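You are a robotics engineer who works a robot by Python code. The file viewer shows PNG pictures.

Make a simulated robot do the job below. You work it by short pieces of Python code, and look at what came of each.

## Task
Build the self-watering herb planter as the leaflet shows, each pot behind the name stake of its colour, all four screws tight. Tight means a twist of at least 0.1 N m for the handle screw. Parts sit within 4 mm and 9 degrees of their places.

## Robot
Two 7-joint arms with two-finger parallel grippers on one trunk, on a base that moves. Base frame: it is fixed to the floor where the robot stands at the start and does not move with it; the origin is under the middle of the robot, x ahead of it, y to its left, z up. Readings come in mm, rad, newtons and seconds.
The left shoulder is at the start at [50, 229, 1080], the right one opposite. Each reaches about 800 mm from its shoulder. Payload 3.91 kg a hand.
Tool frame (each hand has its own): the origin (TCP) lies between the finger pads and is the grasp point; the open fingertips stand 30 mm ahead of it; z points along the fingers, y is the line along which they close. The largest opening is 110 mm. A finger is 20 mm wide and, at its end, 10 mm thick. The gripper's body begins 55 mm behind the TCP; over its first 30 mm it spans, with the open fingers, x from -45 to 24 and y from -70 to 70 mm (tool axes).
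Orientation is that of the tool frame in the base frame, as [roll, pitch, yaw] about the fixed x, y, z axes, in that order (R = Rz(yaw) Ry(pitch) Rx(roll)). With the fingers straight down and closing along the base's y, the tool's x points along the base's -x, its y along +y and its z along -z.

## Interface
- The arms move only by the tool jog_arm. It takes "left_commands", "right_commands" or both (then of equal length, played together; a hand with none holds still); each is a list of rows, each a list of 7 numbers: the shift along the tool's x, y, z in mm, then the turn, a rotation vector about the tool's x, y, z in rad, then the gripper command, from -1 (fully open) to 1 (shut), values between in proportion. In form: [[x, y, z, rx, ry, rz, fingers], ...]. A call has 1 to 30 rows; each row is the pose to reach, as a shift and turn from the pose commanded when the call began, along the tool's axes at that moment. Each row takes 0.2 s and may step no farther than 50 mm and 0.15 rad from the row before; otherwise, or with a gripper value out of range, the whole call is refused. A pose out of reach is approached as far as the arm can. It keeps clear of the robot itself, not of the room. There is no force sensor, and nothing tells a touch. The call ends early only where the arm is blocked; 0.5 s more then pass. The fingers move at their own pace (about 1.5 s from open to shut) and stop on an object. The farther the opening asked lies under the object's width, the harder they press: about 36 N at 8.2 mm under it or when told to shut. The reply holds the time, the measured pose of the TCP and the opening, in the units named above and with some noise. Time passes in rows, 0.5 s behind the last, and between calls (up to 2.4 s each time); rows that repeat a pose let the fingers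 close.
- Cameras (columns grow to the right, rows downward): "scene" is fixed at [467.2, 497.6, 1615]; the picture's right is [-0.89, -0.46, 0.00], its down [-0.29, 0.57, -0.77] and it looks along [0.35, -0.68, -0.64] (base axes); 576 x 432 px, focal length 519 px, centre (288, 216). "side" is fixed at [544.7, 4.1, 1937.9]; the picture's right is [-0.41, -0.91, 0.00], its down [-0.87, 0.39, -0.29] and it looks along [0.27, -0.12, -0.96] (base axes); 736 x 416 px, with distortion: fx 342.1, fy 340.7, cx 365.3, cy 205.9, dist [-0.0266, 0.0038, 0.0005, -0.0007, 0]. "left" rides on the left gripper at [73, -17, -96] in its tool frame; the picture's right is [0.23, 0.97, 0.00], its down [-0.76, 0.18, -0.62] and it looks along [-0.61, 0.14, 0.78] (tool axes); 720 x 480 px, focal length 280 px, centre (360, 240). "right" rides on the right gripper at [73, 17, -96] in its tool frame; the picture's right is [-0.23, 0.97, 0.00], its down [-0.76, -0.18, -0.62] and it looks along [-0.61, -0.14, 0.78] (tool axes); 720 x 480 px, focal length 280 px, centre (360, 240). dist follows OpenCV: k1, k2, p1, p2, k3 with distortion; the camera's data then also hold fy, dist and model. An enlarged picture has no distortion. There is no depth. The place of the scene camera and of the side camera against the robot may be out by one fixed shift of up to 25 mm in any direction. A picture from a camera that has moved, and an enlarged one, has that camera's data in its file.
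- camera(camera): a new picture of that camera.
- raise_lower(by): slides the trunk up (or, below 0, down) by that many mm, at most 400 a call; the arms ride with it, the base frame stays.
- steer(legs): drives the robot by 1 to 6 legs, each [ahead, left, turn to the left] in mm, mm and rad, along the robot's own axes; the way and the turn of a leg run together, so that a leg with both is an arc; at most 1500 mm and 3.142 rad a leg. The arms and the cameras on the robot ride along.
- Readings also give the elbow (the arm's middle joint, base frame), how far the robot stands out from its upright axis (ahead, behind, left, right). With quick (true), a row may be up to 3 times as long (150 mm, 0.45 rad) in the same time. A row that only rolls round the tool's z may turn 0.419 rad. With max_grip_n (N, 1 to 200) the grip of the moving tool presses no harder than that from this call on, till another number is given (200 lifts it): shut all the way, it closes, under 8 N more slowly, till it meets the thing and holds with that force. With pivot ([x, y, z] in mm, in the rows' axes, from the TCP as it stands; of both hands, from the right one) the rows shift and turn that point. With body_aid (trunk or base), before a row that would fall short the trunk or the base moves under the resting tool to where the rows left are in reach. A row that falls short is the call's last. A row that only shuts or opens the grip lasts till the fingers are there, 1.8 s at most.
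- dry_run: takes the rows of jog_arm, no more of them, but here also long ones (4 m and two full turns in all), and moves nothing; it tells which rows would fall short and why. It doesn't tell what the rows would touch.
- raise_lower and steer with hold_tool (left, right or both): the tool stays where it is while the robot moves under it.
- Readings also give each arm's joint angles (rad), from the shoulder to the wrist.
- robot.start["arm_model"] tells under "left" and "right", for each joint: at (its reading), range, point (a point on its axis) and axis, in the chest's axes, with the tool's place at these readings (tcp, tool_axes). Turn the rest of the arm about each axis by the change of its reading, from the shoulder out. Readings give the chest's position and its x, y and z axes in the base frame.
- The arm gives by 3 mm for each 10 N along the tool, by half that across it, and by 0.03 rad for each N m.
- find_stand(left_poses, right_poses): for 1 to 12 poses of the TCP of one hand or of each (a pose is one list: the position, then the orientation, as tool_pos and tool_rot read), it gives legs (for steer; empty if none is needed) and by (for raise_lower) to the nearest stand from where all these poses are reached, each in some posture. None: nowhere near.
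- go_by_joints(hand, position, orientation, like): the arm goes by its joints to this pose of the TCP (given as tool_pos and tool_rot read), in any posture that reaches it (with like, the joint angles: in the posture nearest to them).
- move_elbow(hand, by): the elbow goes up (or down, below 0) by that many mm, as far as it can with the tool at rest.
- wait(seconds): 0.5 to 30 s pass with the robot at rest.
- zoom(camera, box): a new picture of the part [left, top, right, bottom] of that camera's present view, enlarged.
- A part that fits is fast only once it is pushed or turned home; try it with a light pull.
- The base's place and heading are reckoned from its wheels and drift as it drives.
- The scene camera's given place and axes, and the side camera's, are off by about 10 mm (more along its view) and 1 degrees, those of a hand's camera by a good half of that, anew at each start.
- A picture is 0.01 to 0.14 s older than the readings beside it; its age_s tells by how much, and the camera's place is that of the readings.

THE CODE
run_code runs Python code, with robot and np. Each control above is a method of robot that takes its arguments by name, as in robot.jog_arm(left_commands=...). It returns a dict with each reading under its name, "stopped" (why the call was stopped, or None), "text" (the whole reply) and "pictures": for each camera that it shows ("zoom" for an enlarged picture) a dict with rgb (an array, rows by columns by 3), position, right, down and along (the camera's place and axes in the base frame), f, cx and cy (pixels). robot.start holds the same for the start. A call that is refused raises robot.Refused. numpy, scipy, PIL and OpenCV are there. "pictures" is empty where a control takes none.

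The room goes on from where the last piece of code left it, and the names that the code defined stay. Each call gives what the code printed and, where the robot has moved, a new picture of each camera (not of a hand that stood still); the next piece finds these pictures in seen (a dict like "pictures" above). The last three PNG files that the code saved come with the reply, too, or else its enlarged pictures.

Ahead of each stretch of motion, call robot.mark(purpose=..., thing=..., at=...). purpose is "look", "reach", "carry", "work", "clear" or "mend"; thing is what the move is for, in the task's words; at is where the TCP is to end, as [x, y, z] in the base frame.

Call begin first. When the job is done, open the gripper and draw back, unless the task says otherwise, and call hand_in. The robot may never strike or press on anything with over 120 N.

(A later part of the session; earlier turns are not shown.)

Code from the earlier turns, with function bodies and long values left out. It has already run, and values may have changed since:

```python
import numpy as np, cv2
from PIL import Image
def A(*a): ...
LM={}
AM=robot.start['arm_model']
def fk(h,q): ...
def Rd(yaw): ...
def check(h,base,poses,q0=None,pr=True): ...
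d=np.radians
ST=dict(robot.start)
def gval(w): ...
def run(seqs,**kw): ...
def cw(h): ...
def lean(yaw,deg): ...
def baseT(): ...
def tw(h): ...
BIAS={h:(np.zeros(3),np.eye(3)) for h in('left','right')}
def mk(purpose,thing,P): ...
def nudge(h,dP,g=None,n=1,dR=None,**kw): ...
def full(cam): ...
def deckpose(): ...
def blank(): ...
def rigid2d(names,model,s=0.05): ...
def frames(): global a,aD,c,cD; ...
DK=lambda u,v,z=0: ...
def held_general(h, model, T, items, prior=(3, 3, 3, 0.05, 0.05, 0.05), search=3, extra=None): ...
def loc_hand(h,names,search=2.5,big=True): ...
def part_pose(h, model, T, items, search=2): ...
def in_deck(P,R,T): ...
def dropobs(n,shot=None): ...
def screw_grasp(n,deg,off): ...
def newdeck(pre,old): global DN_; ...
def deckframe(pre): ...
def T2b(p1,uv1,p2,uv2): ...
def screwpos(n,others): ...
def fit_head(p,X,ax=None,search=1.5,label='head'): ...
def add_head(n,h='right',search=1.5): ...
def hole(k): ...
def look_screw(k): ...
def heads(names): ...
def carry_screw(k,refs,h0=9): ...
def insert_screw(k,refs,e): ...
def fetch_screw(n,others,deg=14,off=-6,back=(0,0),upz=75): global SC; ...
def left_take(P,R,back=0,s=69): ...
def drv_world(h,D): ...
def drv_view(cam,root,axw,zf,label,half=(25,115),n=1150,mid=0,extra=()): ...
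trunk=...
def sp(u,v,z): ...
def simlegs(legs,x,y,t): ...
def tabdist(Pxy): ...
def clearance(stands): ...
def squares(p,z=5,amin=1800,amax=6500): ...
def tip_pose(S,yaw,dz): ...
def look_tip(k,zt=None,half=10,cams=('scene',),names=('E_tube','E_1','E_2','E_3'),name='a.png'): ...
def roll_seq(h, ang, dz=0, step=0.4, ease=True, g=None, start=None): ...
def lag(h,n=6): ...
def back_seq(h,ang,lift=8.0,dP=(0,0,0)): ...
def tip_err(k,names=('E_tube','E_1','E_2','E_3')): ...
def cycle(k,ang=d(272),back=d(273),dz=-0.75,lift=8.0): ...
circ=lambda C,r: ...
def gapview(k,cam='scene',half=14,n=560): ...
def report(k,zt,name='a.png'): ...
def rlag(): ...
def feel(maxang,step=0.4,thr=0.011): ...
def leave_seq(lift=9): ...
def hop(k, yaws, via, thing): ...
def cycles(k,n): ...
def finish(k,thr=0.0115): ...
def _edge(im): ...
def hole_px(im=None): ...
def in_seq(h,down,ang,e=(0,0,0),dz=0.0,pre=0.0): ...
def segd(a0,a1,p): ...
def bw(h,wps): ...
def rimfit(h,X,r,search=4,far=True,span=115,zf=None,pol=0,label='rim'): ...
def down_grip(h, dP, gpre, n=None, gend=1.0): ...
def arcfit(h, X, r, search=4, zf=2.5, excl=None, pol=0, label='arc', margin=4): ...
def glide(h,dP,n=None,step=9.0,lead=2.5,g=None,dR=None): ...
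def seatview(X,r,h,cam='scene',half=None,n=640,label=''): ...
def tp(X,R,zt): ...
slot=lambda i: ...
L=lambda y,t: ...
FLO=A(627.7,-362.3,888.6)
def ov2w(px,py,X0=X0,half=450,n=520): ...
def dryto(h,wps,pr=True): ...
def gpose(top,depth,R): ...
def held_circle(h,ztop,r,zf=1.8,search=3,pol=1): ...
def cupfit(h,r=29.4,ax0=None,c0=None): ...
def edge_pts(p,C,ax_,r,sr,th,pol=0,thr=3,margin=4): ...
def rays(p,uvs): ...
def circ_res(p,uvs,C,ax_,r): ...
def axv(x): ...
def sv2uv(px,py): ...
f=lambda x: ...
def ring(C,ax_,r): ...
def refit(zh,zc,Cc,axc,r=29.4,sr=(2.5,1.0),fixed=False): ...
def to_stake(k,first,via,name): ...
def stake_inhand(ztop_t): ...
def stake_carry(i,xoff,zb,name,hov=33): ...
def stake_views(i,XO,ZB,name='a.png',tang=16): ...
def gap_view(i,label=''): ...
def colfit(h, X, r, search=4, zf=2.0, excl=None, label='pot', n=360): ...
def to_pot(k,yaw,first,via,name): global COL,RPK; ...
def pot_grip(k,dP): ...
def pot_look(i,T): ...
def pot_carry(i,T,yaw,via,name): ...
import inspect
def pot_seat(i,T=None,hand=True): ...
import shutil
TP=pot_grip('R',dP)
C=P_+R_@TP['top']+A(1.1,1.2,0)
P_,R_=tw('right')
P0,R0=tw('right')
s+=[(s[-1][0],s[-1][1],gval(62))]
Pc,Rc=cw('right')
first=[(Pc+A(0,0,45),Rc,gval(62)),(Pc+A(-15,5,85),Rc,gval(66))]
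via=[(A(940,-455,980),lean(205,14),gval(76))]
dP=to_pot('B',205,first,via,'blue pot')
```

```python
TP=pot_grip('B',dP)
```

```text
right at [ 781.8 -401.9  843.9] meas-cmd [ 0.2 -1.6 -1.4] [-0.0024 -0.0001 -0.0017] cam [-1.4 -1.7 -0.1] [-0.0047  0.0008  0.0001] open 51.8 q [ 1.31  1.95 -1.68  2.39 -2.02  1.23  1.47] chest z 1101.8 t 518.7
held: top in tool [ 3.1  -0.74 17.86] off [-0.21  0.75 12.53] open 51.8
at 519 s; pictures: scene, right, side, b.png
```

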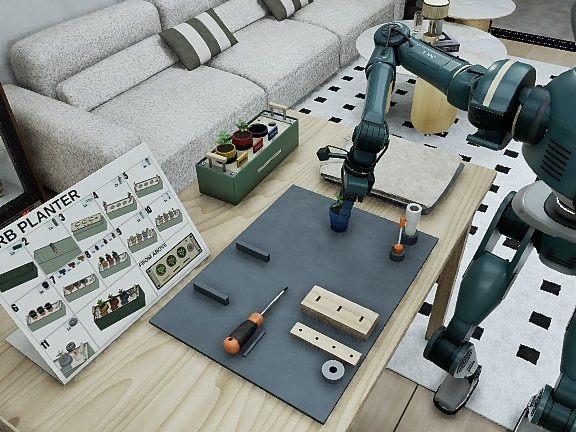

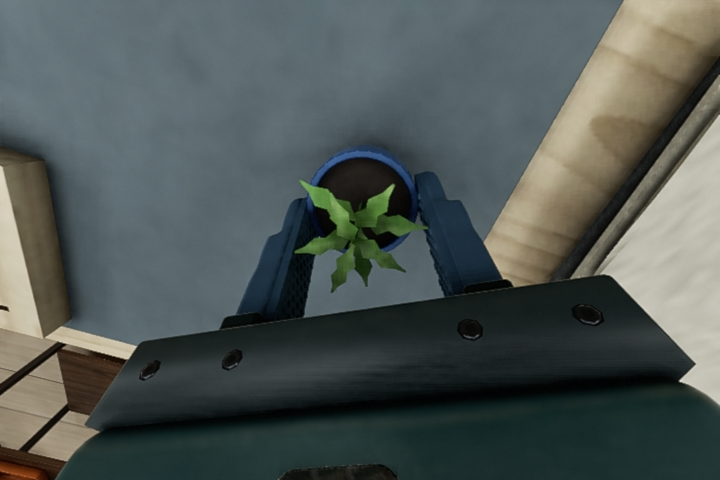

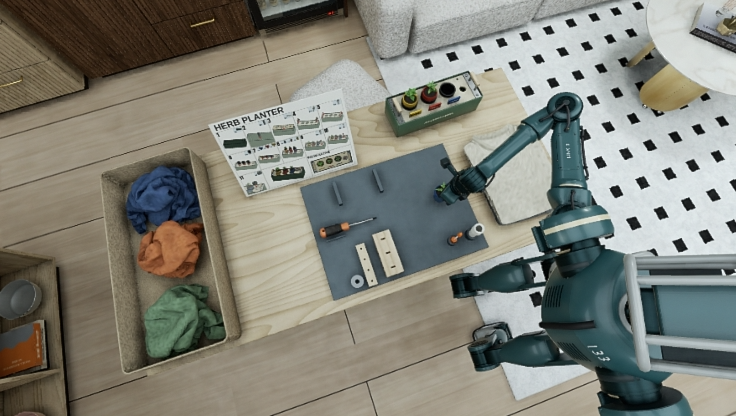

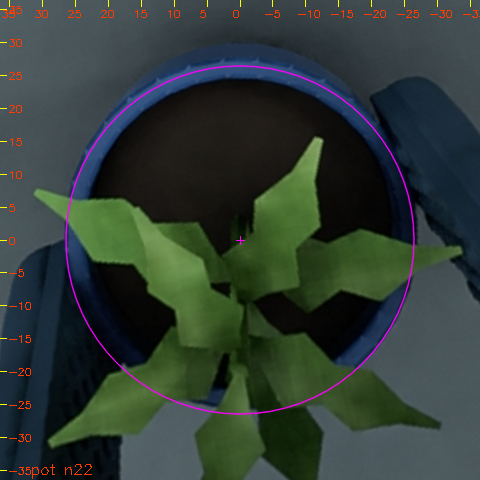

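```python
P_,R_=tw('right'); C=P_+R_@TP['top']+A(0.8,0.3,0); TP['top']=R_.T@(C-P_); TP['top'][1]=0; print(TP)
BIAS['right']=(A(-2.0,-0.6,1.0),BIAS['right'][1])
off=pot_carry(2,TP,205,[(A(915,-500,965),lean(205,14))],'blue pot')
```

```text
{'top': array([ 3.9276,  0.    , 18.0635]), 'up': array([ 0.238 ,  0.0022, -0.9713])}
dry: every row is in reach
right at [1124.5 -596.8  941. ] meas-cmd [ 0.8 -1.9 -1.2] [-0.0024 -0.0001 -0.0017] cam [-0.5 -0.4 -0.1] [-0.0013  0.0022 -0.0013] open 51.8 q [ 1.48  1.94 -1.45  0.92 -1.54  1.38 -0.09] chest z 1102.5 t 522.2
by readings: bottom - cup rim [1.31 0.4  2.91] up [ 0.0014 -0.0034  1.    ]
at 522 s; pictures: scene, right, side, a.png
```

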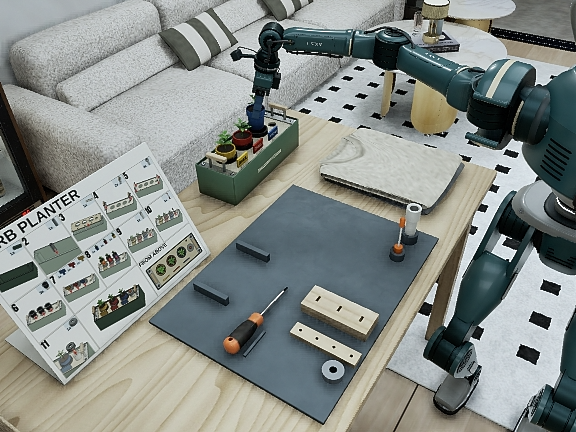

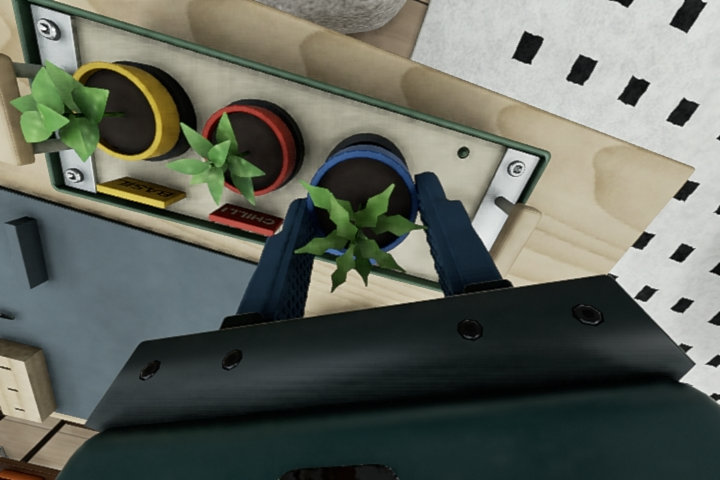

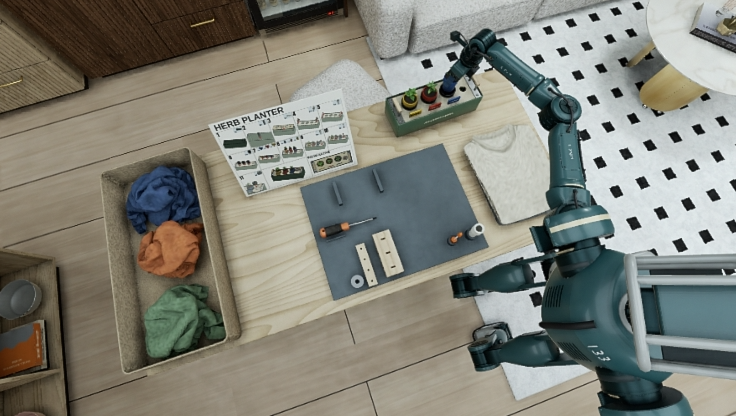

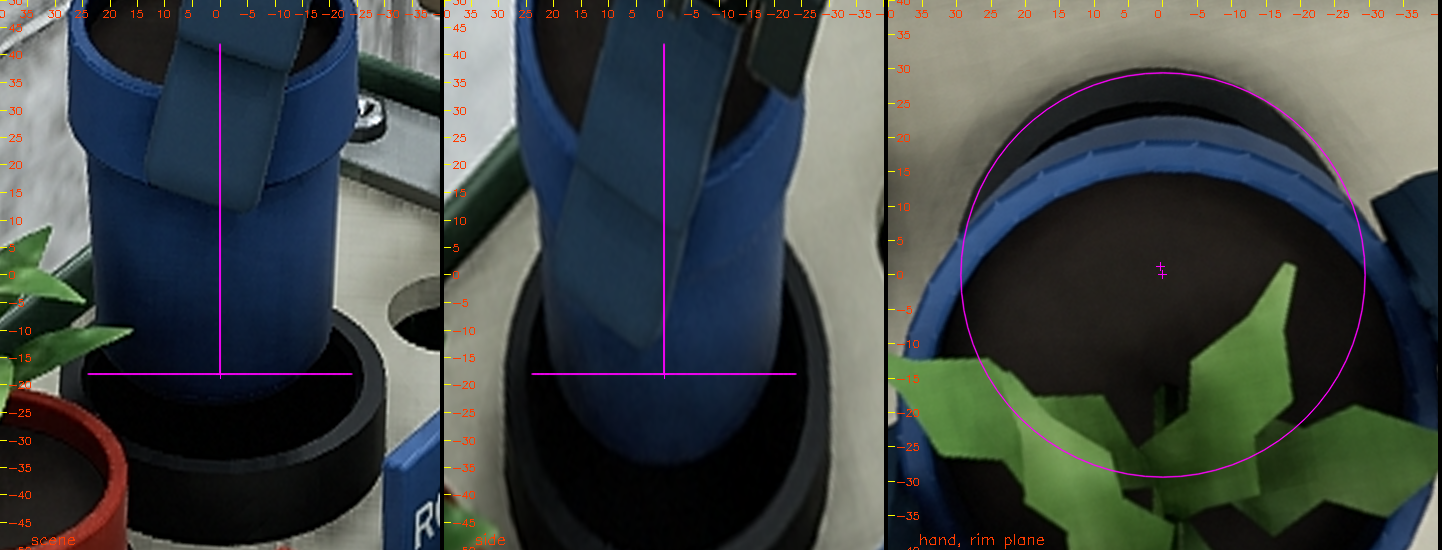

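```python
P0,R0=tw('right')
run({'right':glide('right',A(-1.0,-0.4,-49),n=8,lead=4)})
full('right'); P_,R_=tw('right'); Pc,Rc=cw('right')
print('lag',np.round(P_-Pc,2),'moved',np.round(P_-P0,2))
pot_seat(2,TP)
```

```text
right at [1123.3 -596.4  897.3] meas-cmd [ 0.6 -1.1  4.1] [ 0.0047 -0.0012 -0.0003] cam [-0.8 -0.1  2.9] [ 0.0051 -0.0004 -0.0008] open 51.8 q [ 1.52  1.94 -1.65  0.93 -1.45  1.24 -0.09] chest z 1101.8 t 524.0
lag [-0.85 -0.12  2.88] moved [ -1.31  -0.12 -46.06]
by readings: top - cup rim [ 0.12  0.19 16.39]
at 524 s; pictures: scene, right, side, a.png
```

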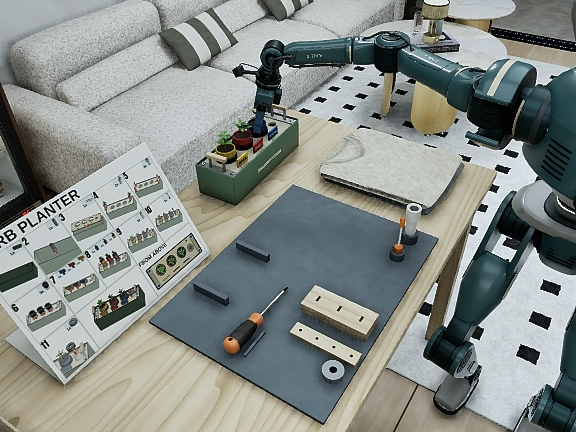

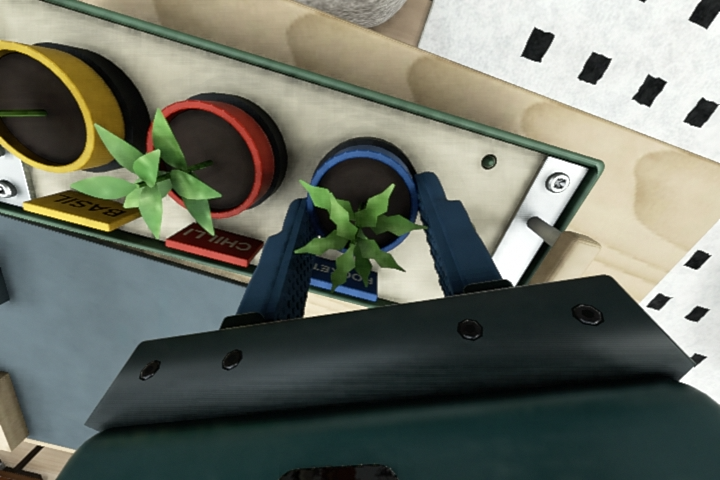

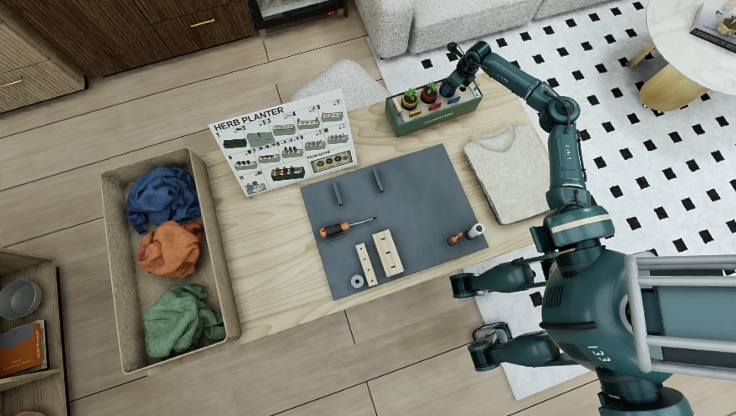

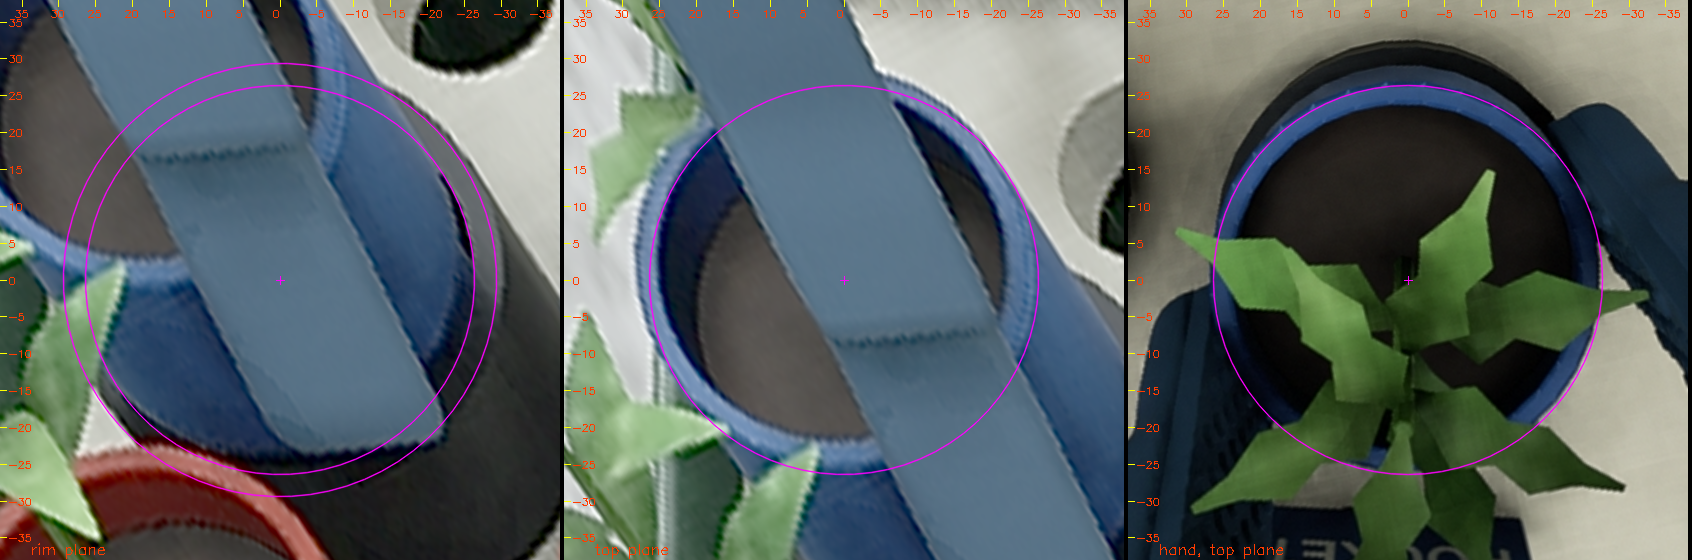

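```python
print([np.round(j,2) for j in AM['right']['range']] if 'range' in AM['right'] else AM['right'].keys())
print(baseT() if callable(baseT) else baseT)
q0=np.array(ST['right_joints']) if 'right_joints' in ST else None
print([k for k in ST.keys()])
blank()
```

```text
[array([-1.15,  2.97]), array([-0.4 ,  2.57]), array([-2.57,  2.57]), array([0.03, 2.51]), array([-2.86,  2.86]), array([-2.01,  2.01]), array([-3.,  3.])]
(array([ 283.7638, -549.3646,    0.068 ]), np.float64(1.3677290144918648))
['stopped', 'text', 'clock', 'left_tool_pos', 'left_tool_rot', 'left_opening', 'left_joint angles', 'left_elbow', 'right_tool_pos', 'right_tool_rot', 'right_opening', 'right_joint angles', 'right_elbow', 'trunk travel left (down, up)', 'robot x, y, heading', 'stands out', 'chest position', 'chest axes', 'pictures', 'arm_model', "left joints allow a turn about the tool's z of", "right joints allow a turn about the tool's z of", 'stopped in leg 1', 'cut short', 'stopped in leg 3']
at 524 s; pictures: z.png
```

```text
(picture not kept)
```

```python
q0=np.array(ST['right_joint angles']); bP,bth=baseT()
TU=LM['tube']; ET=LM['E_tube']; print(TU,ET,FLO, ST['trunk travel left (down, up)'])
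for zc in (1102,1150,1200,1250):
  for yaw in (267,):
    R=Rd(d(yaw)); print('--- chest',zc,'yaw',yaw)
    poses=[('mid',A(850,-520,990),Rd(d(235))),('tube+60',gpose(TU,26,R)+A(0,0,60),R),('tube',gpose(TU,26,R),R),('flo',gpose(FLO,11,R),R),('flo+50',gpose(FLO,11,R)+A(0,0,50),R),('mid',A(850,-560,990),R),('hover',gpose(ET+A(0,0,118),26,R),R),('seat',gpose(ET+A(0,0,30),26,R),R),('flohov',gpose(ET+A(0,0,158),11,R),R)]
    check('right',(bP[0],bP[1],bth,zc),poses,q0)
blank()
```

```text
[ 621.1021 -432.0814  868.8944] [1114.0488 -651.3014  849.6303] [ 627.7 -362.3  888.6] [-322.0, 181.0]
--- chest 1102 yaw 267
mid        err   0.0 margin 0.22 [ 1.33  2.34 -1.23  2.09 -1.34  1.63  0.19] elbow [ 710. -785. 1157.]
tube+60    err 156.0 margin 0.00 [ 1.3   1.94 -1.2   2.51 -1.42  1.52  0.7 ] elbow [ 791. -692. 1134.]
tube       err 163.3 margin 0.00 [ 1.14  1.9  -1.44  2.51 -1.79  1.34  0.75] elbow [ 798. -677. 1138.]
flo        err  26.3 margin 0.00 [ 1.23  1.57 -1.25  2.51 -1.59  1.56  0.84] elbow [ 826. -589. 1101.]
flo+50     err  15.4 margin 0.00 [ 1.39  1.55 -1.17  2.51 -1.39  1.7   0.85] elbow [ 827. -584. 1105.]
mid        err   0.0 margin 0.11 [ 1.38  2.45 -1.27  2.09 -1.36  1.66 -0.48] elbow [ 681. -807. 1150.]
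hover      err   0.0 margin 0.31 [ 0.85  1.75 -0.99  0.34 -1.41  1.64 -1.52] elbow [ 815. -631. 1137.]
seat       err   0.0 margin 0.37 [ 1.24  1.72 -1.75  0.4  -1.08  1.43 -1.51] elbow [ 816. -636. 1108.]
flohov     err   5.2 margin 0.10 [ 0.16  1.78 -0.44  0.13 -1.27  1.73 -1.63] elbow [ 819. -599. 1160.]
--- chest 1150 yaw 267
mid        err   0.0 margin 0.24 [ 1.47  2.33 -1.43  2.12 -1.48  1.59  0.2 ] elbow [ 713. -788. 1174.]
tube+60    err 162.3 margin 0.00 [ 1.42  1.91 -1.62  2.51 -1.73  1.46  0.72] elbow [ 795. -688. 1161.]
tube       err 123.4 margin 0.00 [ 1.29  1.79 -1.85  2.51 -2.05  1.29  0.82] elbow [ 809. -655. 1158.]
flo        err  13.5 margin 0.00 [ 1.42  1.55 -1.68  2.51 -1.78  1.43  0.85] elbow [ 827. -583. 1144.]
flo+50     err  26.3 margin 0.00 [ 1.55  1.57 -1.56  2.51 -1.58  1.56  0.84] elbow [ 826. -589. 1150.]
mid        err   0.0 margin 0.12 [ 1.49  2.45 -1.45  2.12 -1.48  1.6  -0.47] elbow [ 682. -809. 1171.]
hover      err   0.0 margin 0.38 [ 1.39  1.75 -1.45  0.42 -1.51  1.58 -1.48] elbow [ 813. -643. 1159.]
seat       err   0.2 margin 0.23 [ 1.06  1.58 -2.33  0.28 -0.31  1.31 -1.65] elbow [ 822. -607. 1133.]
flohov     err  83.6 margin 0.00 [ 2.61  1.42 -2.18  0.03 -2.01  1.66 -1.74] elbow [ 824. -567. 1199.]
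--- chest 1200 yaw 267
mid        err   0.0 margin 0.25 [ 1.37  2.32 -1.57  2.12 -1.53  1.37  0.21] elbow [ 716. -783. 1239.]
tube+60    err 134.1 margin 0.00 [ 1.3   1.81 -1.81  2.51 -2.01  1.31  0.8 ] elbow [ 807. -662. 1210.]
tube       err  51.6 margin 0.00 [ 1.2   1.64 -1.99  2.51 -2.27  1.16  0.94] elbow [ 821. -616. 1194.]
flo        err   0.0 margin 0.04 [ 1.35  1.5  -1.82  2.47 -1.96  1.3   0.89] elbow [ 828. -569. 1186.]
flo+50     err  13.5 margin 0.00 [ 1.46  1.55 -1.72  2.51 -1.78  1.43  0.85] elbow [ 827. -583. 1194.]
mid        err   0.0 margin 0.13 [ 1.34  2.43 -1.6   2.12 -1.51  1.33 -0.47] elbow [ 687. -803. 1250.]
hover      err   0.0 margin 0.36 [ 1.54  1.72 -1.91  0.39 -1.23  1.44 -1.51] elbow [ 815. -636. 1194.]
seat       err  48.6 margin 0.00 [ 2.97  1.81 -2.49  0.12 -2.14  1.39 -1.64] elbow [ 817. -603. 1137.]
flohov     err 1482.9 margin 0.00 [-0.88 -0.4  -2.57  0.03 -2.2   1.11 -3.  ] elbow [ 344. -743. 1034.]
--- chest 1250 yaw 267
mid        err   0.0 margin 0.31 [ 1.2   2.25 -1.68  2.09 -1.56  1.11  0.23] elbow [ 732. -762. 1314.]
tube+60    err  68.1 margin 0.00 [ 1.13  1.67 -1.88  2.51 -2.23  1.18  0.92] elbow [ 819. -622. 1250.]
tube       err   0.0 margin 0.06 [ 1.04  1.51 -2.    2.46 -2.42  1.05  1.04] elbow [ 826. -582. 1224.]
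flo        err   0.0 margin 0.13 [ 1.2   1.42 -1.86  2.38 -2.12  1.18  0.93] elbow [ 827. -550. 1221.]
flo+50     err   0.0 margin 0.04 [ 1.31  1.5  -1.78  2.47 -1.96  1.3   0.88] elbow [ 828. -569. 1235.]
mid        err   0.0 margin 0.23 [ 0.96  2.34 -1.66  2.1  -1.44  0.9  -0.46] elbow [ 716. -757. 1364.]
hover      err   0.4 margin 0.16 [ 0.54  1.51 -2.13  0.19  0.02  1.33 -1.69] elbow [ 822. -600. 1214.]
seat       err  43.3 margin 0.00 [ 0.07  1.27 -2.49  0.03  0.86  1.29 -1.72] elbow [ 803. -614. 1147.]
flohov     err 1291.7 margin 0.00 [-1.15 -0.4  -1.89  0.03  1.4   1.74  3.  ] elbow [ 331. -770. 1143.]
at 524 s; pictures: z.png
```

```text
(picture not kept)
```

```python
print(ST['stands out']); print({k:np.round(v) for k,v in LM.items()})
blank()
```

```text
[295.0, 295.0, 600.0, 895.0]
{'m_boss_BL': array([1171., -384.,  847.]), 'm_boss_BR': array([1158., -690.,  843.]), 'm_cap': array([636.,  -9., 786.]), 'm_cupA': array([ 925., -339.,  845.]), 'm_cupB': array([ 909., -443.,  845.]), 'm_cupC': array([ 681., -238.,  845.]), 'm_deck_1': array([963., -32., 798.]), 'm_deck_2': array([ 956., -108.,  798.]), 'm_deck_3': array([ 948., -184.,  798.]), 'm_deck_h_BL': array([1003.,   21.,  798.]), 'm_deck_h_BR': array([ 973., -284.,  798.]), 'm_deck_h_FL': array([912.,  30., 798.]), 'm_deck_h_FR': array([ 882., -274.,  798.]), 'm_deck_key': array([ 977., -247.,  798.]), 'm_deck_tube': array([ 931., -242.,  798.]), 'm_drv_hole': array([829.,  28., 801.]), 'm_drv_tip': array([ 807., -160.,  774.]), 'm_hA_far': array([ 844., -207.,  775.]), 'm_hA_near': array([ 752., -211.,  775.]), 'm_hB_far': array([ 773., -325.,  775.]), 'm_keytip': array([1161., -654.,  854.]), 'm_mat_BL': array([1029.,   44.,  767.]), 'm_mat_FL': array([613.,  85., 767.]), 'm_rim_BL': array([1187.,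 -372.,  859.]), 'm_rim_BR': array([1170., -704.,  858.]), 'm_rim_FL': array([1068., -364.,  859.]), 'm_rim_FR': array([1052., -698.,  859.]), 'm_scr1': array([732., -66., 791.]), 'm_scr2': array([694., -63., 791.]), 'm_scr3': array([656., -59., 791.]), 'm_scr4': array([618., -55., 791.]), 'm_slot1': array([911., -28., 798.]), 'm_slot2': array([ 904., -103.,  798.]), 'm_slot3': array([ 897., -178.,  798.]), 'm_spacer': array([ 800., -278.,  827.]), 'm_stud': array([1159., -480.,  781.]), 'm_tube': array([ 621., -432.,  867.]), 'deck_h_BL': array([1003.,   21.,  798.]), 'deck_h_FL': array([911.,  30., 798.]), 'deck_h_BR': array([ 973., -284.,  798.]), 'deck_h_FR': array([ 882., -275.,  798.]), 'deck_key': array([ 977., -247.,  798.]), 'deck_1': array([963., -33., 798.]), 'deck_2': array([ 956., -108.,  798.]), 'deck_3': array([ 949., -184.,  798.]), 'deck_tube': array([ 931., -242.,  798.]), 'hA_far': array([ 844., -207.,  773.]), 'hA_near': array([ 752., -212.,  773.]), 'hB_far': array([ 773., -326.,  773.]), 'cap': array([636., -10., 785.]), 'spacer': array([ 800., -279.,  826.]), 'boss_BR': array([1158., -691.,  842.]), 'boss_BL': array([1174., -385.,  842.]), 'tube': array([ 621., -432.,  869.]), 'scr1': array([731., -66., 792.]), 'scr2': array([693., -63., 792.]), 'scr3': array([656., -59., 792.]), 'scr4': array([618., -55., 792.]), 'hB_near': array([ 681., -319.,  773.]), 'boss_FL': array([1082., -381.,  842.]), 'boss_FR': array([1067., -686.,  842.]), 'stud': array([1159., -480.,  781.]), 'D_h_BL': array([1174., -385.,  850.]), 'D_h_FL': array([1082., -380.,  850.]), 'D_h_BR': array([1158., -691.,  850.]), 'D_h_FR': array([1066., -686.,  850.]), 'D_key': array([1160., -654.,  850.]), 'D_1': array([1137., -440.,  850.]), 'D_2': array([1133., -516.,  850.]), 'D_3': array([1129.,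 -592.,  850.]), 'D_tube': array([1114., -651.,  850.]), 'H_BL': array([1173., -385.,  854.]), 'H_FL': array([1081., -381.,  854.]), 'H_BR': array([1158., -691.,  854.]), 'H_FR': array([1066., -686.,  854.]), 'E_1': array([1137., -440.,  850.]), 'E_2': array([1133., -516.,  850.]), 'E_3': array([1129., -592.,  850.]), 'E_tube': array([1114., -651.,  850.]), 'potR': array([762., -13., 829.]), 'potB': array([ 788., -398.,  828.]), 'potY': array([ 683., -414.,  828.]), 'hold1': array([731., -66., 782.]), 'hold2': array([694., -62., 782.]), 'hold3': array([656., -59., 782.]), 'tcorner': array([1182., -898.,  766.]), 'rsq': array([ 211., -872.,    5.]), 'rco': array([-162., -513.,    5.]), 'dtip': array([ 533., -259., 1076.])}
at 524 s; pictures: z.png
```

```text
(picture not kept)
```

```python
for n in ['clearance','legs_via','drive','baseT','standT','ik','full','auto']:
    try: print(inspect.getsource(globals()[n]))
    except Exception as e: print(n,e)
blank()
```

```text
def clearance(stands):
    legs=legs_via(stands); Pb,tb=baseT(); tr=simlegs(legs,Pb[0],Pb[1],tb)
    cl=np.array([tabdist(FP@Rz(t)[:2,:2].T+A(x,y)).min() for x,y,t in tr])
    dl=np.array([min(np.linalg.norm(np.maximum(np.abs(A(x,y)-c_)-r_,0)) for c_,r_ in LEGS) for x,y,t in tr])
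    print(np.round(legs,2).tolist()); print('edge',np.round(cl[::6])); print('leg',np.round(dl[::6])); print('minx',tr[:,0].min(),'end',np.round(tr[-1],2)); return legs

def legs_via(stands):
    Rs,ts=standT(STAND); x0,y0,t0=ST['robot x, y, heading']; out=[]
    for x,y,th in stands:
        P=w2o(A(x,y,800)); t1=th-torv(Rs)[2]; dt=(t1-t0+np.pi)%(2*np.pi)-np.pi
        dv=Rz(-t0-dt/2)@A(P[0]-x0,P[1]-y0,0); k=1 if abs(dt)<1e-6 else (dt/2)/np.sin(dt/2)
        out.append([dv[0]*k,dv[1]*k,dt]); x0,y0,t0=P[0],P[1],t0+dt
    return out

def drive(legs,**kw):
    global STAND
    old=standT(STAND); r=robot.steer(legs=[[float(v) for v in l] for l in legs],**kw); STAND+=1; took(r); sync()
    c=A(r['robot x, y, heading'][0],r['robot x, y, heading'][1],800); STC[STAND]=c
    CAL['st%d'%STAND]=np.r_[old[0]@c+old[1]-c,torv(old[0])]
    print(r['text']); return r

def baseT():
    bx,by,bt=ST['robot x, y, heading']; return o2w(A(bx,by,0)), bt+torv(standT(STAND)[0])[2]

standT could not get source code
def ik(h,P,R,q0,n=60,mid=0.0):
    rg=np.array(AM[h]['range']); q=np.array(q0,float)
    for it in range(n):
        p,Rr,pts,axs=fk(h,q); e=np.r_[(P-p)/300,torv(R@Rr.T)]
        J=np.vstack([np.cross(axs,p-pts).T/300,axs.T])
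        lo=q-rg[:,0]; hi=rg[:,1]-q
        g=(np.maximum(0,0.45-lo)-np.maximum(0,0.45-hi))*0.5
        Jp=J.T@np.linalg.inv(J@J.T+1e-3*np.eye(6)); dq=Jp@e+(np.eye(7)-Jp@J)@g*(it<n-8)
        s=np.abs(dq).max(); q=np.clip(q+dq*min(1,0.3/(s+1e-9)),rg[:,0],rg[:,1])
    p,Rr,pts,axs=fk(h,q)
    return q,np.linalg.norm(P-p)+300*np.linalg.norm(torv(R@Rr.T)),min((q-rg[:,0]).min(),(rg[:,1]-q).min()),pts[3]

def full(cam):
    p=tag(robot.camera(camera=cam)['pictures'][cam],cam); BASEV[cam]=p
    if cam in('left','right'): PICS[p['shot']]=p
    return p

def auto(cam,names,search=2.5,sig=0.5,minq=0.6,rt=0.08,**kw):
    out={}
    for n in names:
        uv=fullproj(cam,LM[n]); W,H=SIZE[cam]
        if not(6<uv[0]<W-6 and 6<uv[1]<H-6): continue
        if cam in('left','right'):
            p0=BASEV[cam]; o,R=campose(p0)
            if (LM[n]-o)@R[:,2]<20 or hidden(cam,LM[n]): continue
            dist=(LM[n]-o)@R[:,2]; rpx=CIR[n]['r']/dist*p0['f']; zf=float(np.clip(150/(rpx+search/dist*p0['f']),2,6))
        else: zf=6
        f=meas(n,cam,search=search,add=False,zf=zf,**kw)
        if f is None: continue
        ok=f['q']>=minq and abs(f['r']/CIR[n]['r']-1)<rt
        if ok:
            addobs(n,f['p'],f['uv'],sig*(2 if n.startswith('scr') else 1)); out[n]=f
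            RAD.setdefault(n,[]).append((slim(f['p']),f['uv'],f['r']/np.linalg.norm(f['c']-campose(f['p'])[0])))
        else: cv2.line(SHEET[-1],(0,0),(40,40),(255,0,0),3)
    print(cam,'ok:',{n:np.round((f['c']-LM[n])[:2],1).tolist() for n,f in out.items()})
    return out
at 524 s; pictures: z.png
```

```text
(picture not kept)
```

```python
z=robot.zoom(camera='scene',box=[370,190,470,265])['pictures']['zoom']['rgb']; Image.fromarray(z).resize((1152,864),Image.LANCZOS).save('a.png')
z=robot.zoom(camera='side',box=[420,130,736,416])['pictures']['zoom']['rgb']; Image.fromarray(z).resize((z.shape[1]*2,z.shape[0]*2),Image.LANCZOS).save('b.png')
z=robot.zoom(camera='scene',box=[80,190,210,287])['pictures']['zoom']['rgb']; Image.fromarray(z).resize((1152,864),Image.LANCZOS).save('c.png')
```

```text
at 524 s; pictures: a.png, b.png, c.png
```

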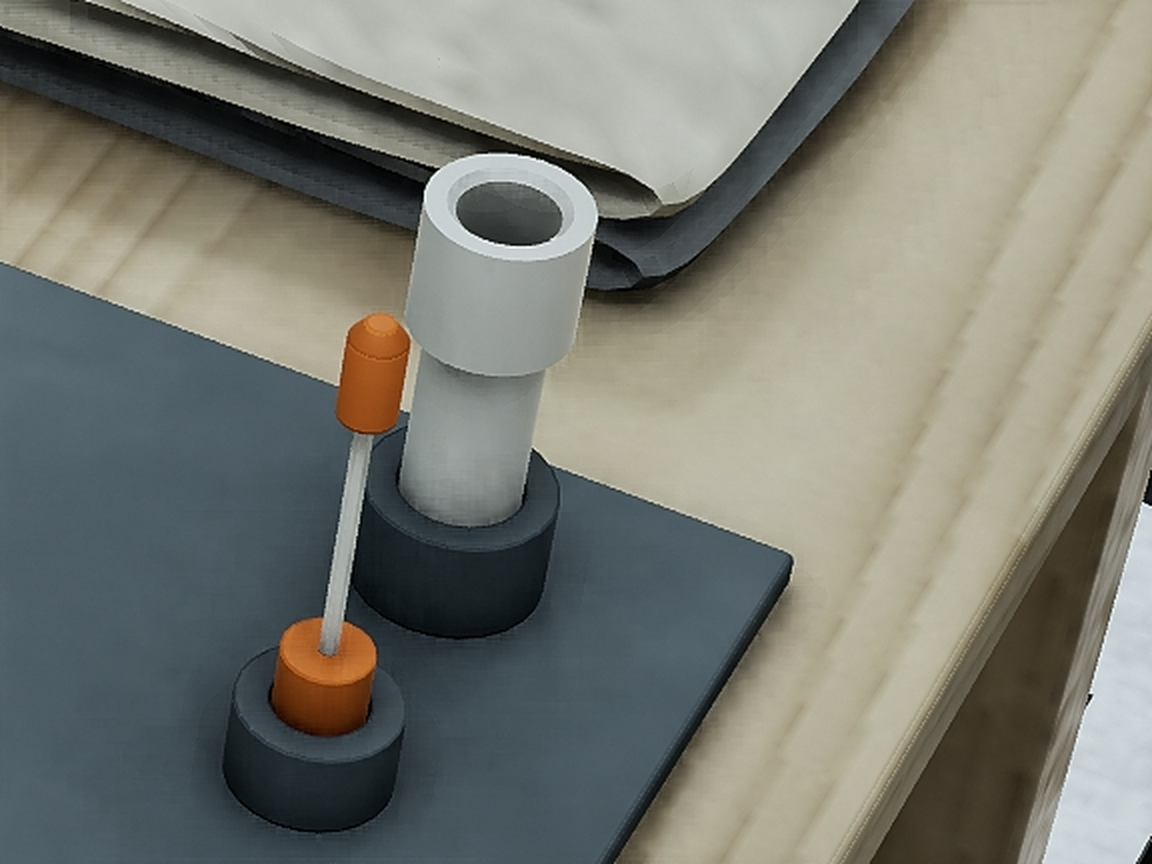

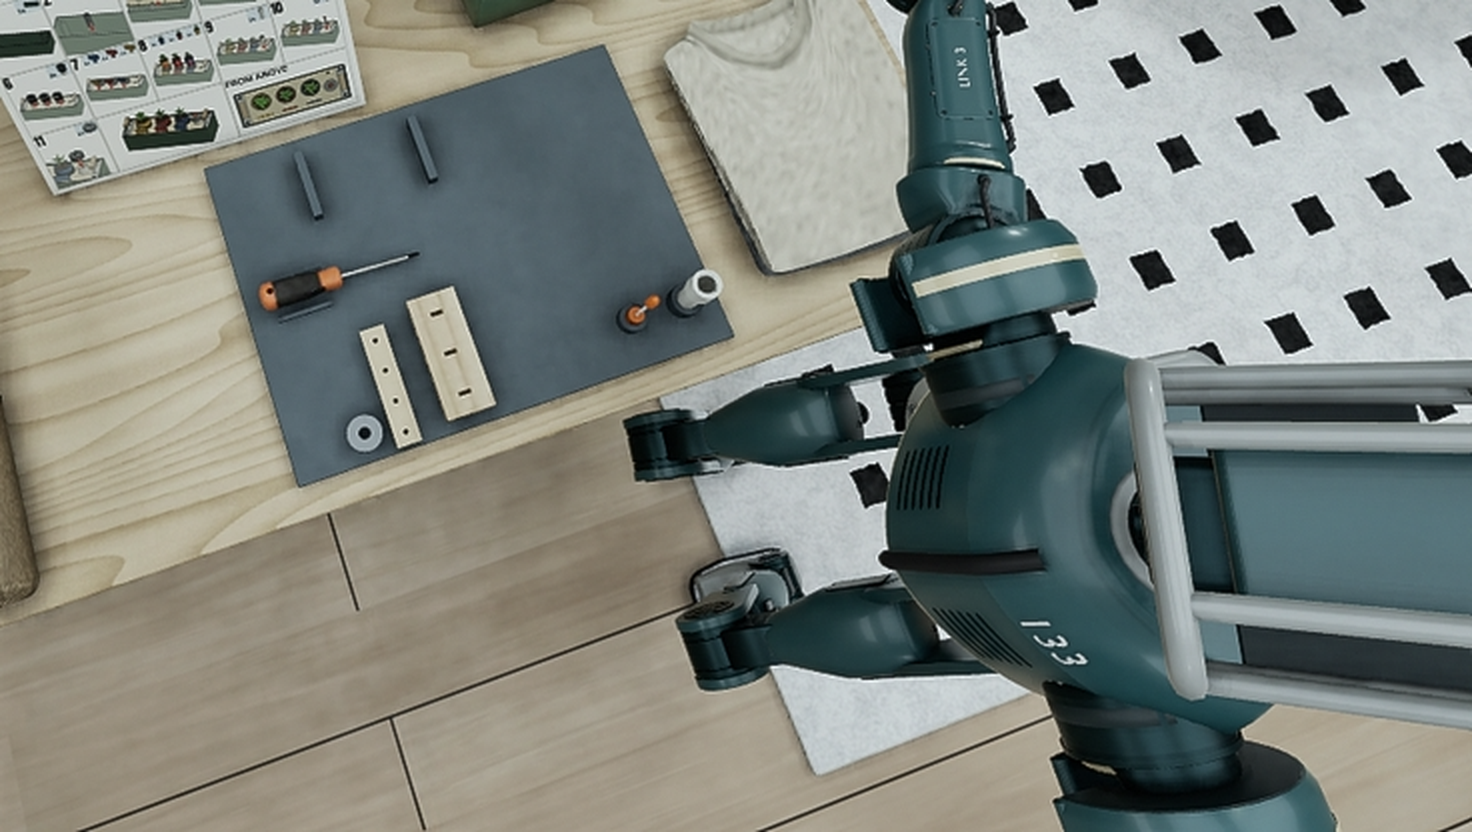

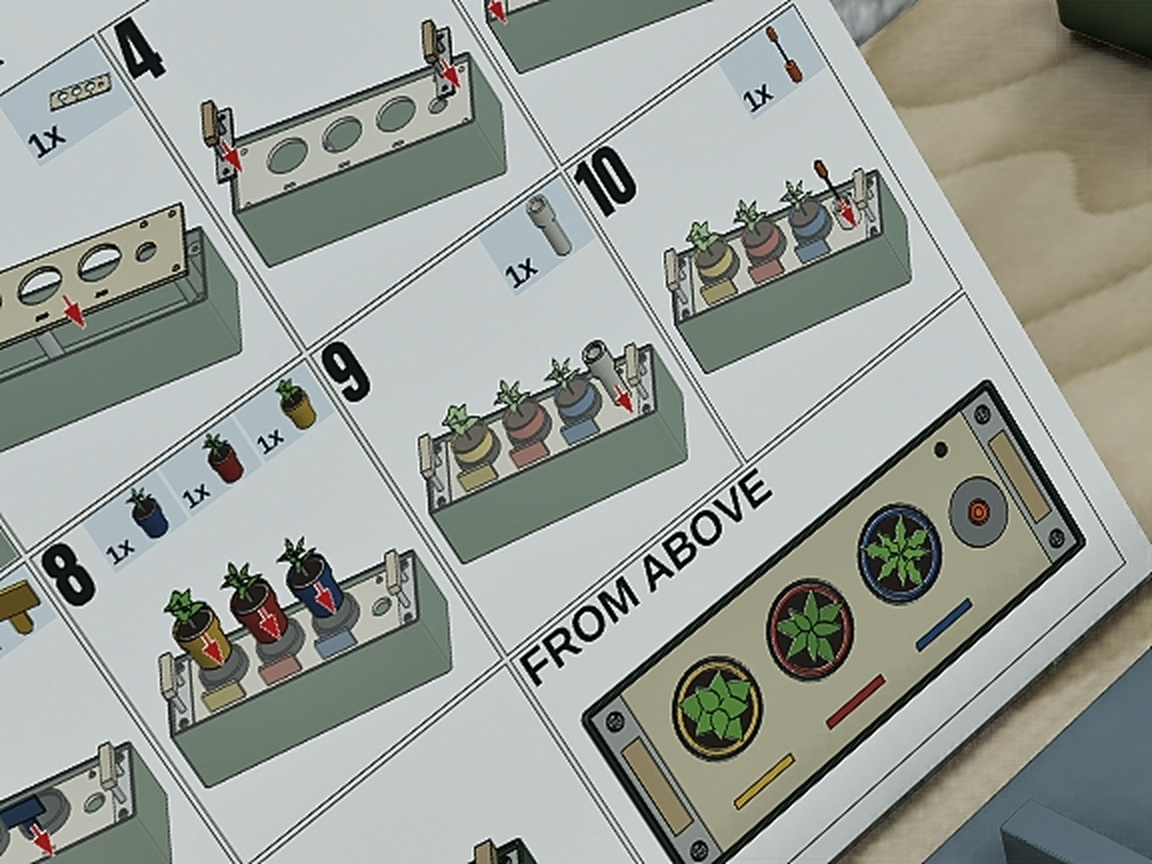

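```python
p,Rr,pts,axs=fk('right',q0); print('shoulder',np.round(pts[1]),'upper',np.linalg.norm(pts[3]-pts[1]),'fore',np.linalg.norm(pts[5]-pts[3]),'wrist->tcp',np.round(Rr.T@(p-pts[5])))
for zc,ln,yp in ((1280,0,267),(1270,-7,245),(1240,-8,240),(1200,-10,240),(1130,-16,230),(1130,-20,230)):
    R=lean(yp,ln); print('--- chest',zc,'lean',ln)
    poses=[('mid',A(850,-520,990),Rd(d(235))),('tube',gpose(TU,26,R),R),('tube+36',gpose(TU,26,R)+A(0,0,36),R),('tube+50',gpose(TU,26,R)+A(0,0,50),R)]
    check('right',(bP[0],bP[1],bth,zc),poses,q0)
for zc,ln,yp in ((1120,0,267),(1120,-7,267),(1120,-7,280),(1120,-10,280)):
    R=lean(yp,ln); print('--- place chest',zc,'lean',ln,yp)
    poses=[('mid',A(850,-520,990),Rd(d(255))),('pre',gpose(ET+A(-70,0,125),26,R),R),('hover',gpose(ET+A(0,0,118),26,R),R),('half',gpose(ET+A(0,0,70),26,R),R),('seat',gpose(ET+A(0,0,30),26,R),R)]
    check('right',(bP[0],bP[1],bth,zc),poses,q0)
blank()
```

```text
shoulder [  50. -229.    0.] upper 310.6833926433203 fore 300.64168521097196 wrist->tcp [  0.  -0. 190.]
--- chest 1280 lean 0
mid        err   0.0 margin 0.37 [ 1.18  2.2  -1.77  2.06 -1.61  1.01  0.26] elbow [ 744. -752. 1339.]
tube       err   0.0 margin 0.14 [ 1.05  1.43 -2.1   2.37 -2.5   0.99  1.11] elbow [ 826. -561. 1241.]
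tube+36    err   0.0 margin 0.04 [ 1.12  1.53 -2.06  2.47 -2.41  1.06  1.03] elbow [ 826. -585. 1258.]
tube+50    err   0.0 margin 0.00 [ 1.14  1.56 -2.04  2.51 -2.37  1.09  1.  ] elbow [ 825. -595. 1263.]
--- chest 1270 lean -7
mid        err   0.0 margin 0.35 [ 1.18  2.22 -1.73  2.07 -1.59  1.04  0.25] elbow [ 740. -755. 1332.]
tube       err   0.0 margin 0.18 [ 1.13  1.43 -2.07  2.34 -2.23  1.03  1.33] elbow [ 827. -558. 1235.]
tube+36    err   0.0 margin 0.08 [ 1.2   1.52 -2.03  2.43 -2.15  1.12  1.28] elbow [ 826. -580. 1249.]
tube+50    err   0.0 margin 0.05 [ 1.22  1.55 -2.01  2.47 -2.11  1.15  1.26] elbow [ 825. -589. 1254.]
--- chest 1240 lean -8
mid        err   0.0 margin 0.30 [ 1.22  2.27 -1.65  2.1  -1.55  1.15  0.23] elbow [ 729. -766. 1302.]
tube       err   0.0 margin 0.11 [ 1.15  1.51 -1.99  2.41 -2.13  1.09  1.34] elbow [ 826. -579. 1217.]
tube+36    err   0.0 margin 0.02 [ 1.22  1.59 -1.94  2.49 -2.03  1.19  1.29] elbow [ 824. -600. 1229.]
tube+50    err   4.4 margin 0.00 [ 1.24  1.62 -1.91  2.51 -1.99  1.23  1.28] elbow [ 823. -608. 1233.]
--- chest 1200 lean -10
mid        err   0.0 margin 0.25 [ 1.37  2.32 -1.57  2.12 -1.53  1.37  0.21] elbow [ 716. -783. 1239.]
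tube       err   0.0 margin 0.04 [ 1.29  1.59 -1.98  2.48 -1.96  1.21  1.26] elbow [ 824. -599. 1189.]
tube+36    err  19.9 margin 0.00 [ 1.36  1.66 -1.9   2.51 -1.85  1.32  1.23] elbow [ 820. -618. 1195.]
tube+50    err  34.3 margin 0.00 [ 1.39  1.68 -1.87  2.51 -1.8   1.36  1.21] elbow [ 819. -625. 1197.]
--- chest 1130 lean -16
mid        err   0.0 margin 0.23 [ 1.41  2.33 -1.35  2.11 -1.42  1.6   0.2 ] elbow [ 712. -787. 1167.]
tube       err   0.0 margin 0.00 [ 1.26  1.7  -1.64  2.51 -1.58  1.39  1.28] elbow [ 818. -629. 1135.]
tube+36    err  18.5 margin 0.00 [ 1.34  1.74 -1.55  2.51 -1.45  1.5   1.28] elbow [ 815. -639. 1138.]
tube+50    err  22.7 margin 0.00 [ 1.37  1.75 -1.51  2.51 -1.4   1.54  1.29] elbow [ 814. -642. 1138.]
--- chest 1130 lean -20
mid        err   0.0 margin 0.23 [ 1.41  2.33 -1.35  2.11 -1.42  1.6   0.2 ] elbow [ 712. -787. 1167.]
tube       err   0.0 margin 0.06 [ 1.24  1.68 -1.62  2.46 -1.51  1.41  1.24] elbow [ 820. -621. 1133.]
tube+36    err   0.0 margin 0.02 [ 1.32  1.71 -1.54  2.49 -1.39  1.52  1.25] elbow [ 817. -632. 1137.]
tube+50    err   0.0 margin 0.02 [ 1.35  1.72 -1.5   2.5  -1.34  1.56  1.26] elbow [ 816. -634. 1137.]
--- place chest 1120 lean 0 267
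mid        err   0.0 margin 0.23 [ 1.38  2.33 -1.3   2.1  -1.39  1.61 -0.15] elbow [ 711. -786. 1163.]
pre        err   0.0 margin 0.43 [ 1.27  2.13 -1.4   1.12 -1.39  1.56 -1.15] elbow [ 757. -740. 1168.]
hover      err   0.0 margin 0.35 [ 0.99  1.76 -1.17  0.38 -1.37  1.6  -1.5 ] elbow [ 814. -637. 1149.]
half       err   0.0 margin 0.38 [ 1.18  1.75 -1.57  0.42 -1.2   1.48 -1.49] elbow [ 814. -640. 1133.]
seat       err   0.0 margin 0.34 [ 1.32  1.7  -1.94  0.38 -0.98  1.39 -1.53] elbow [ 817. -630. 1118.]
--- place chest 1120 lean -7 267
mid        err   0.0 margin 0.23 [ 1.38  2.33 -1.3   2.1  -1.39  1.61 -0.15] elbow [ 711. -786. 1163.]
pre        err   0.0 margin 0.45 [ 1.15  2.11 -1.38  1.14 -1.41  1.56 -1.1 ] elbow [ 763. -727. 1182.]
hover      err   0.0 margin 0.41 [ 0.87  1.76 -1.11  0.45 -1.43  1.6  -1.43] elbow [ 815. -632. 1152.]
half       err   0.0 margin 0.44 [ 1.01  1.73 -1.45  0.47 -1.26  1.47 -1.42] elbow [ 816. -633. 1138.]
seat       err   0.0 margin 0.40 [ 1.07  1.68 -1.73  0.44 -1.06  1.37 -1.44] elbow [ 819. -623. 1124.]
--- place chest 1120 lean -7 280
mid        err   0.0 margin 0.23 [ 1.38  2.33 -1.3   2.1  -1.39  1.61 -0.15] elbow [ 711. -786. 1163.]
pre        err   0.0 margin 0.44 [ 1.21  2.12 -1.38  1.18 -1.47  1.56 -1.3 ] elbow [ 759. -734. 1175.]
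hover      err   0.0 margin 0.43 [ 1.02  1.8  -1.21  0.55 -1.48  1.57 -1.6 ] elbow [ 810. -649. 1153.]
half       err   0.0 margin 0.54 [ 1.14  1.78 -1.51  0.57 -1.34  1.45 -1.59] elbow [ 811. -648. 1140.]
seat       err   0.0 margin 0.51 [ 1.21  1.74 -1.76  0.54 -1.19  1.34 -1.61] elbow [ 814. -640. 1128.]
--- place chest 1120 lean -10 280
mid        err   0.0 margin 0.23 [ 1.38  2.33 -1.3   2.1  -1.39  1.61 -0.15] elbow [ 711. -786. 1163.]
pre        err   0.0 margin 0.45 [ 1.17  2.12 -1.38  1.2  -1.5   1.56 -1.27] elbow [ 761. -731. 1179.]
hover      err   0.0 margin 0.44 [ 1.02  1.81 -1.22  0.6  -1.52  1.57 -1.56] elbow [ 809. -650. 1155.]
half       err   0.0 margin 0.56 [ 1.11  1.79 -1.49  0.62 -1.39  1.44 -1.54] elbow [ 811. -649. 1142.]
seat       err   0.0 margin 0.56 [ 1.17  1.74 -1.72  0.59 -1.25  1.34 -1.55] elbow [ 814. -640. 1131.]
at 524 s; pictures: z.png
```

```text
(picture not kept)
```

```python
P0,R0=tw('right')
mk('clear','blue pot',P0+A(0,0,172))
s=nudge('right',A(0,0,4.5),n=1); s+=[(s[-1][0],s[-1][1],gval(63))]
run({'right':s})
trunk(172)
pot_seat(2,hand=False)
```

```text
right at [1122.7 -596.2  897.7] meas-cmd [-0. -1.  0.] [ 0.0047 -0.0012 -0.0003] cam [-0.2  0.2  1.6] [ 0.0029 -0.0036 -0.0004] open 62.9 q [ 1.52  1.95 -1.64  0.94 -1.46  1.24 -0.09] chest z 1100.9 t 524.7
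left at [ -22.  -234.3 1192.6] meas-cmd [-0.9 -0.4 -0. ] [ 0.001  0.001 -0.001] cam [-0.4  0.2 -0.2] [0.0015 0.0009 0.0008] open 68.2 q [ 0.99  1.86 -0.61  2.38  1.97 -1.72  0.87] chest z 1273.9 t 527.4
right at [1122.4 -596.9 1069.1] meas-cmd [-0.3 -1.7 -0.6] [ 0.0047 -0.0012 -0.0003] cam [-0.8 -2.7  0.3] [ 0.0049 -0.0021 -0.0016] open 62.9 q [ 1.56  1.95 -1.65  0.94 -1.48  1.25 -0.09] chest z 1273.9 t 527.4
[-494.0, 9.0]
at 527 s; pictures: scene, right, left, side, a.png
```

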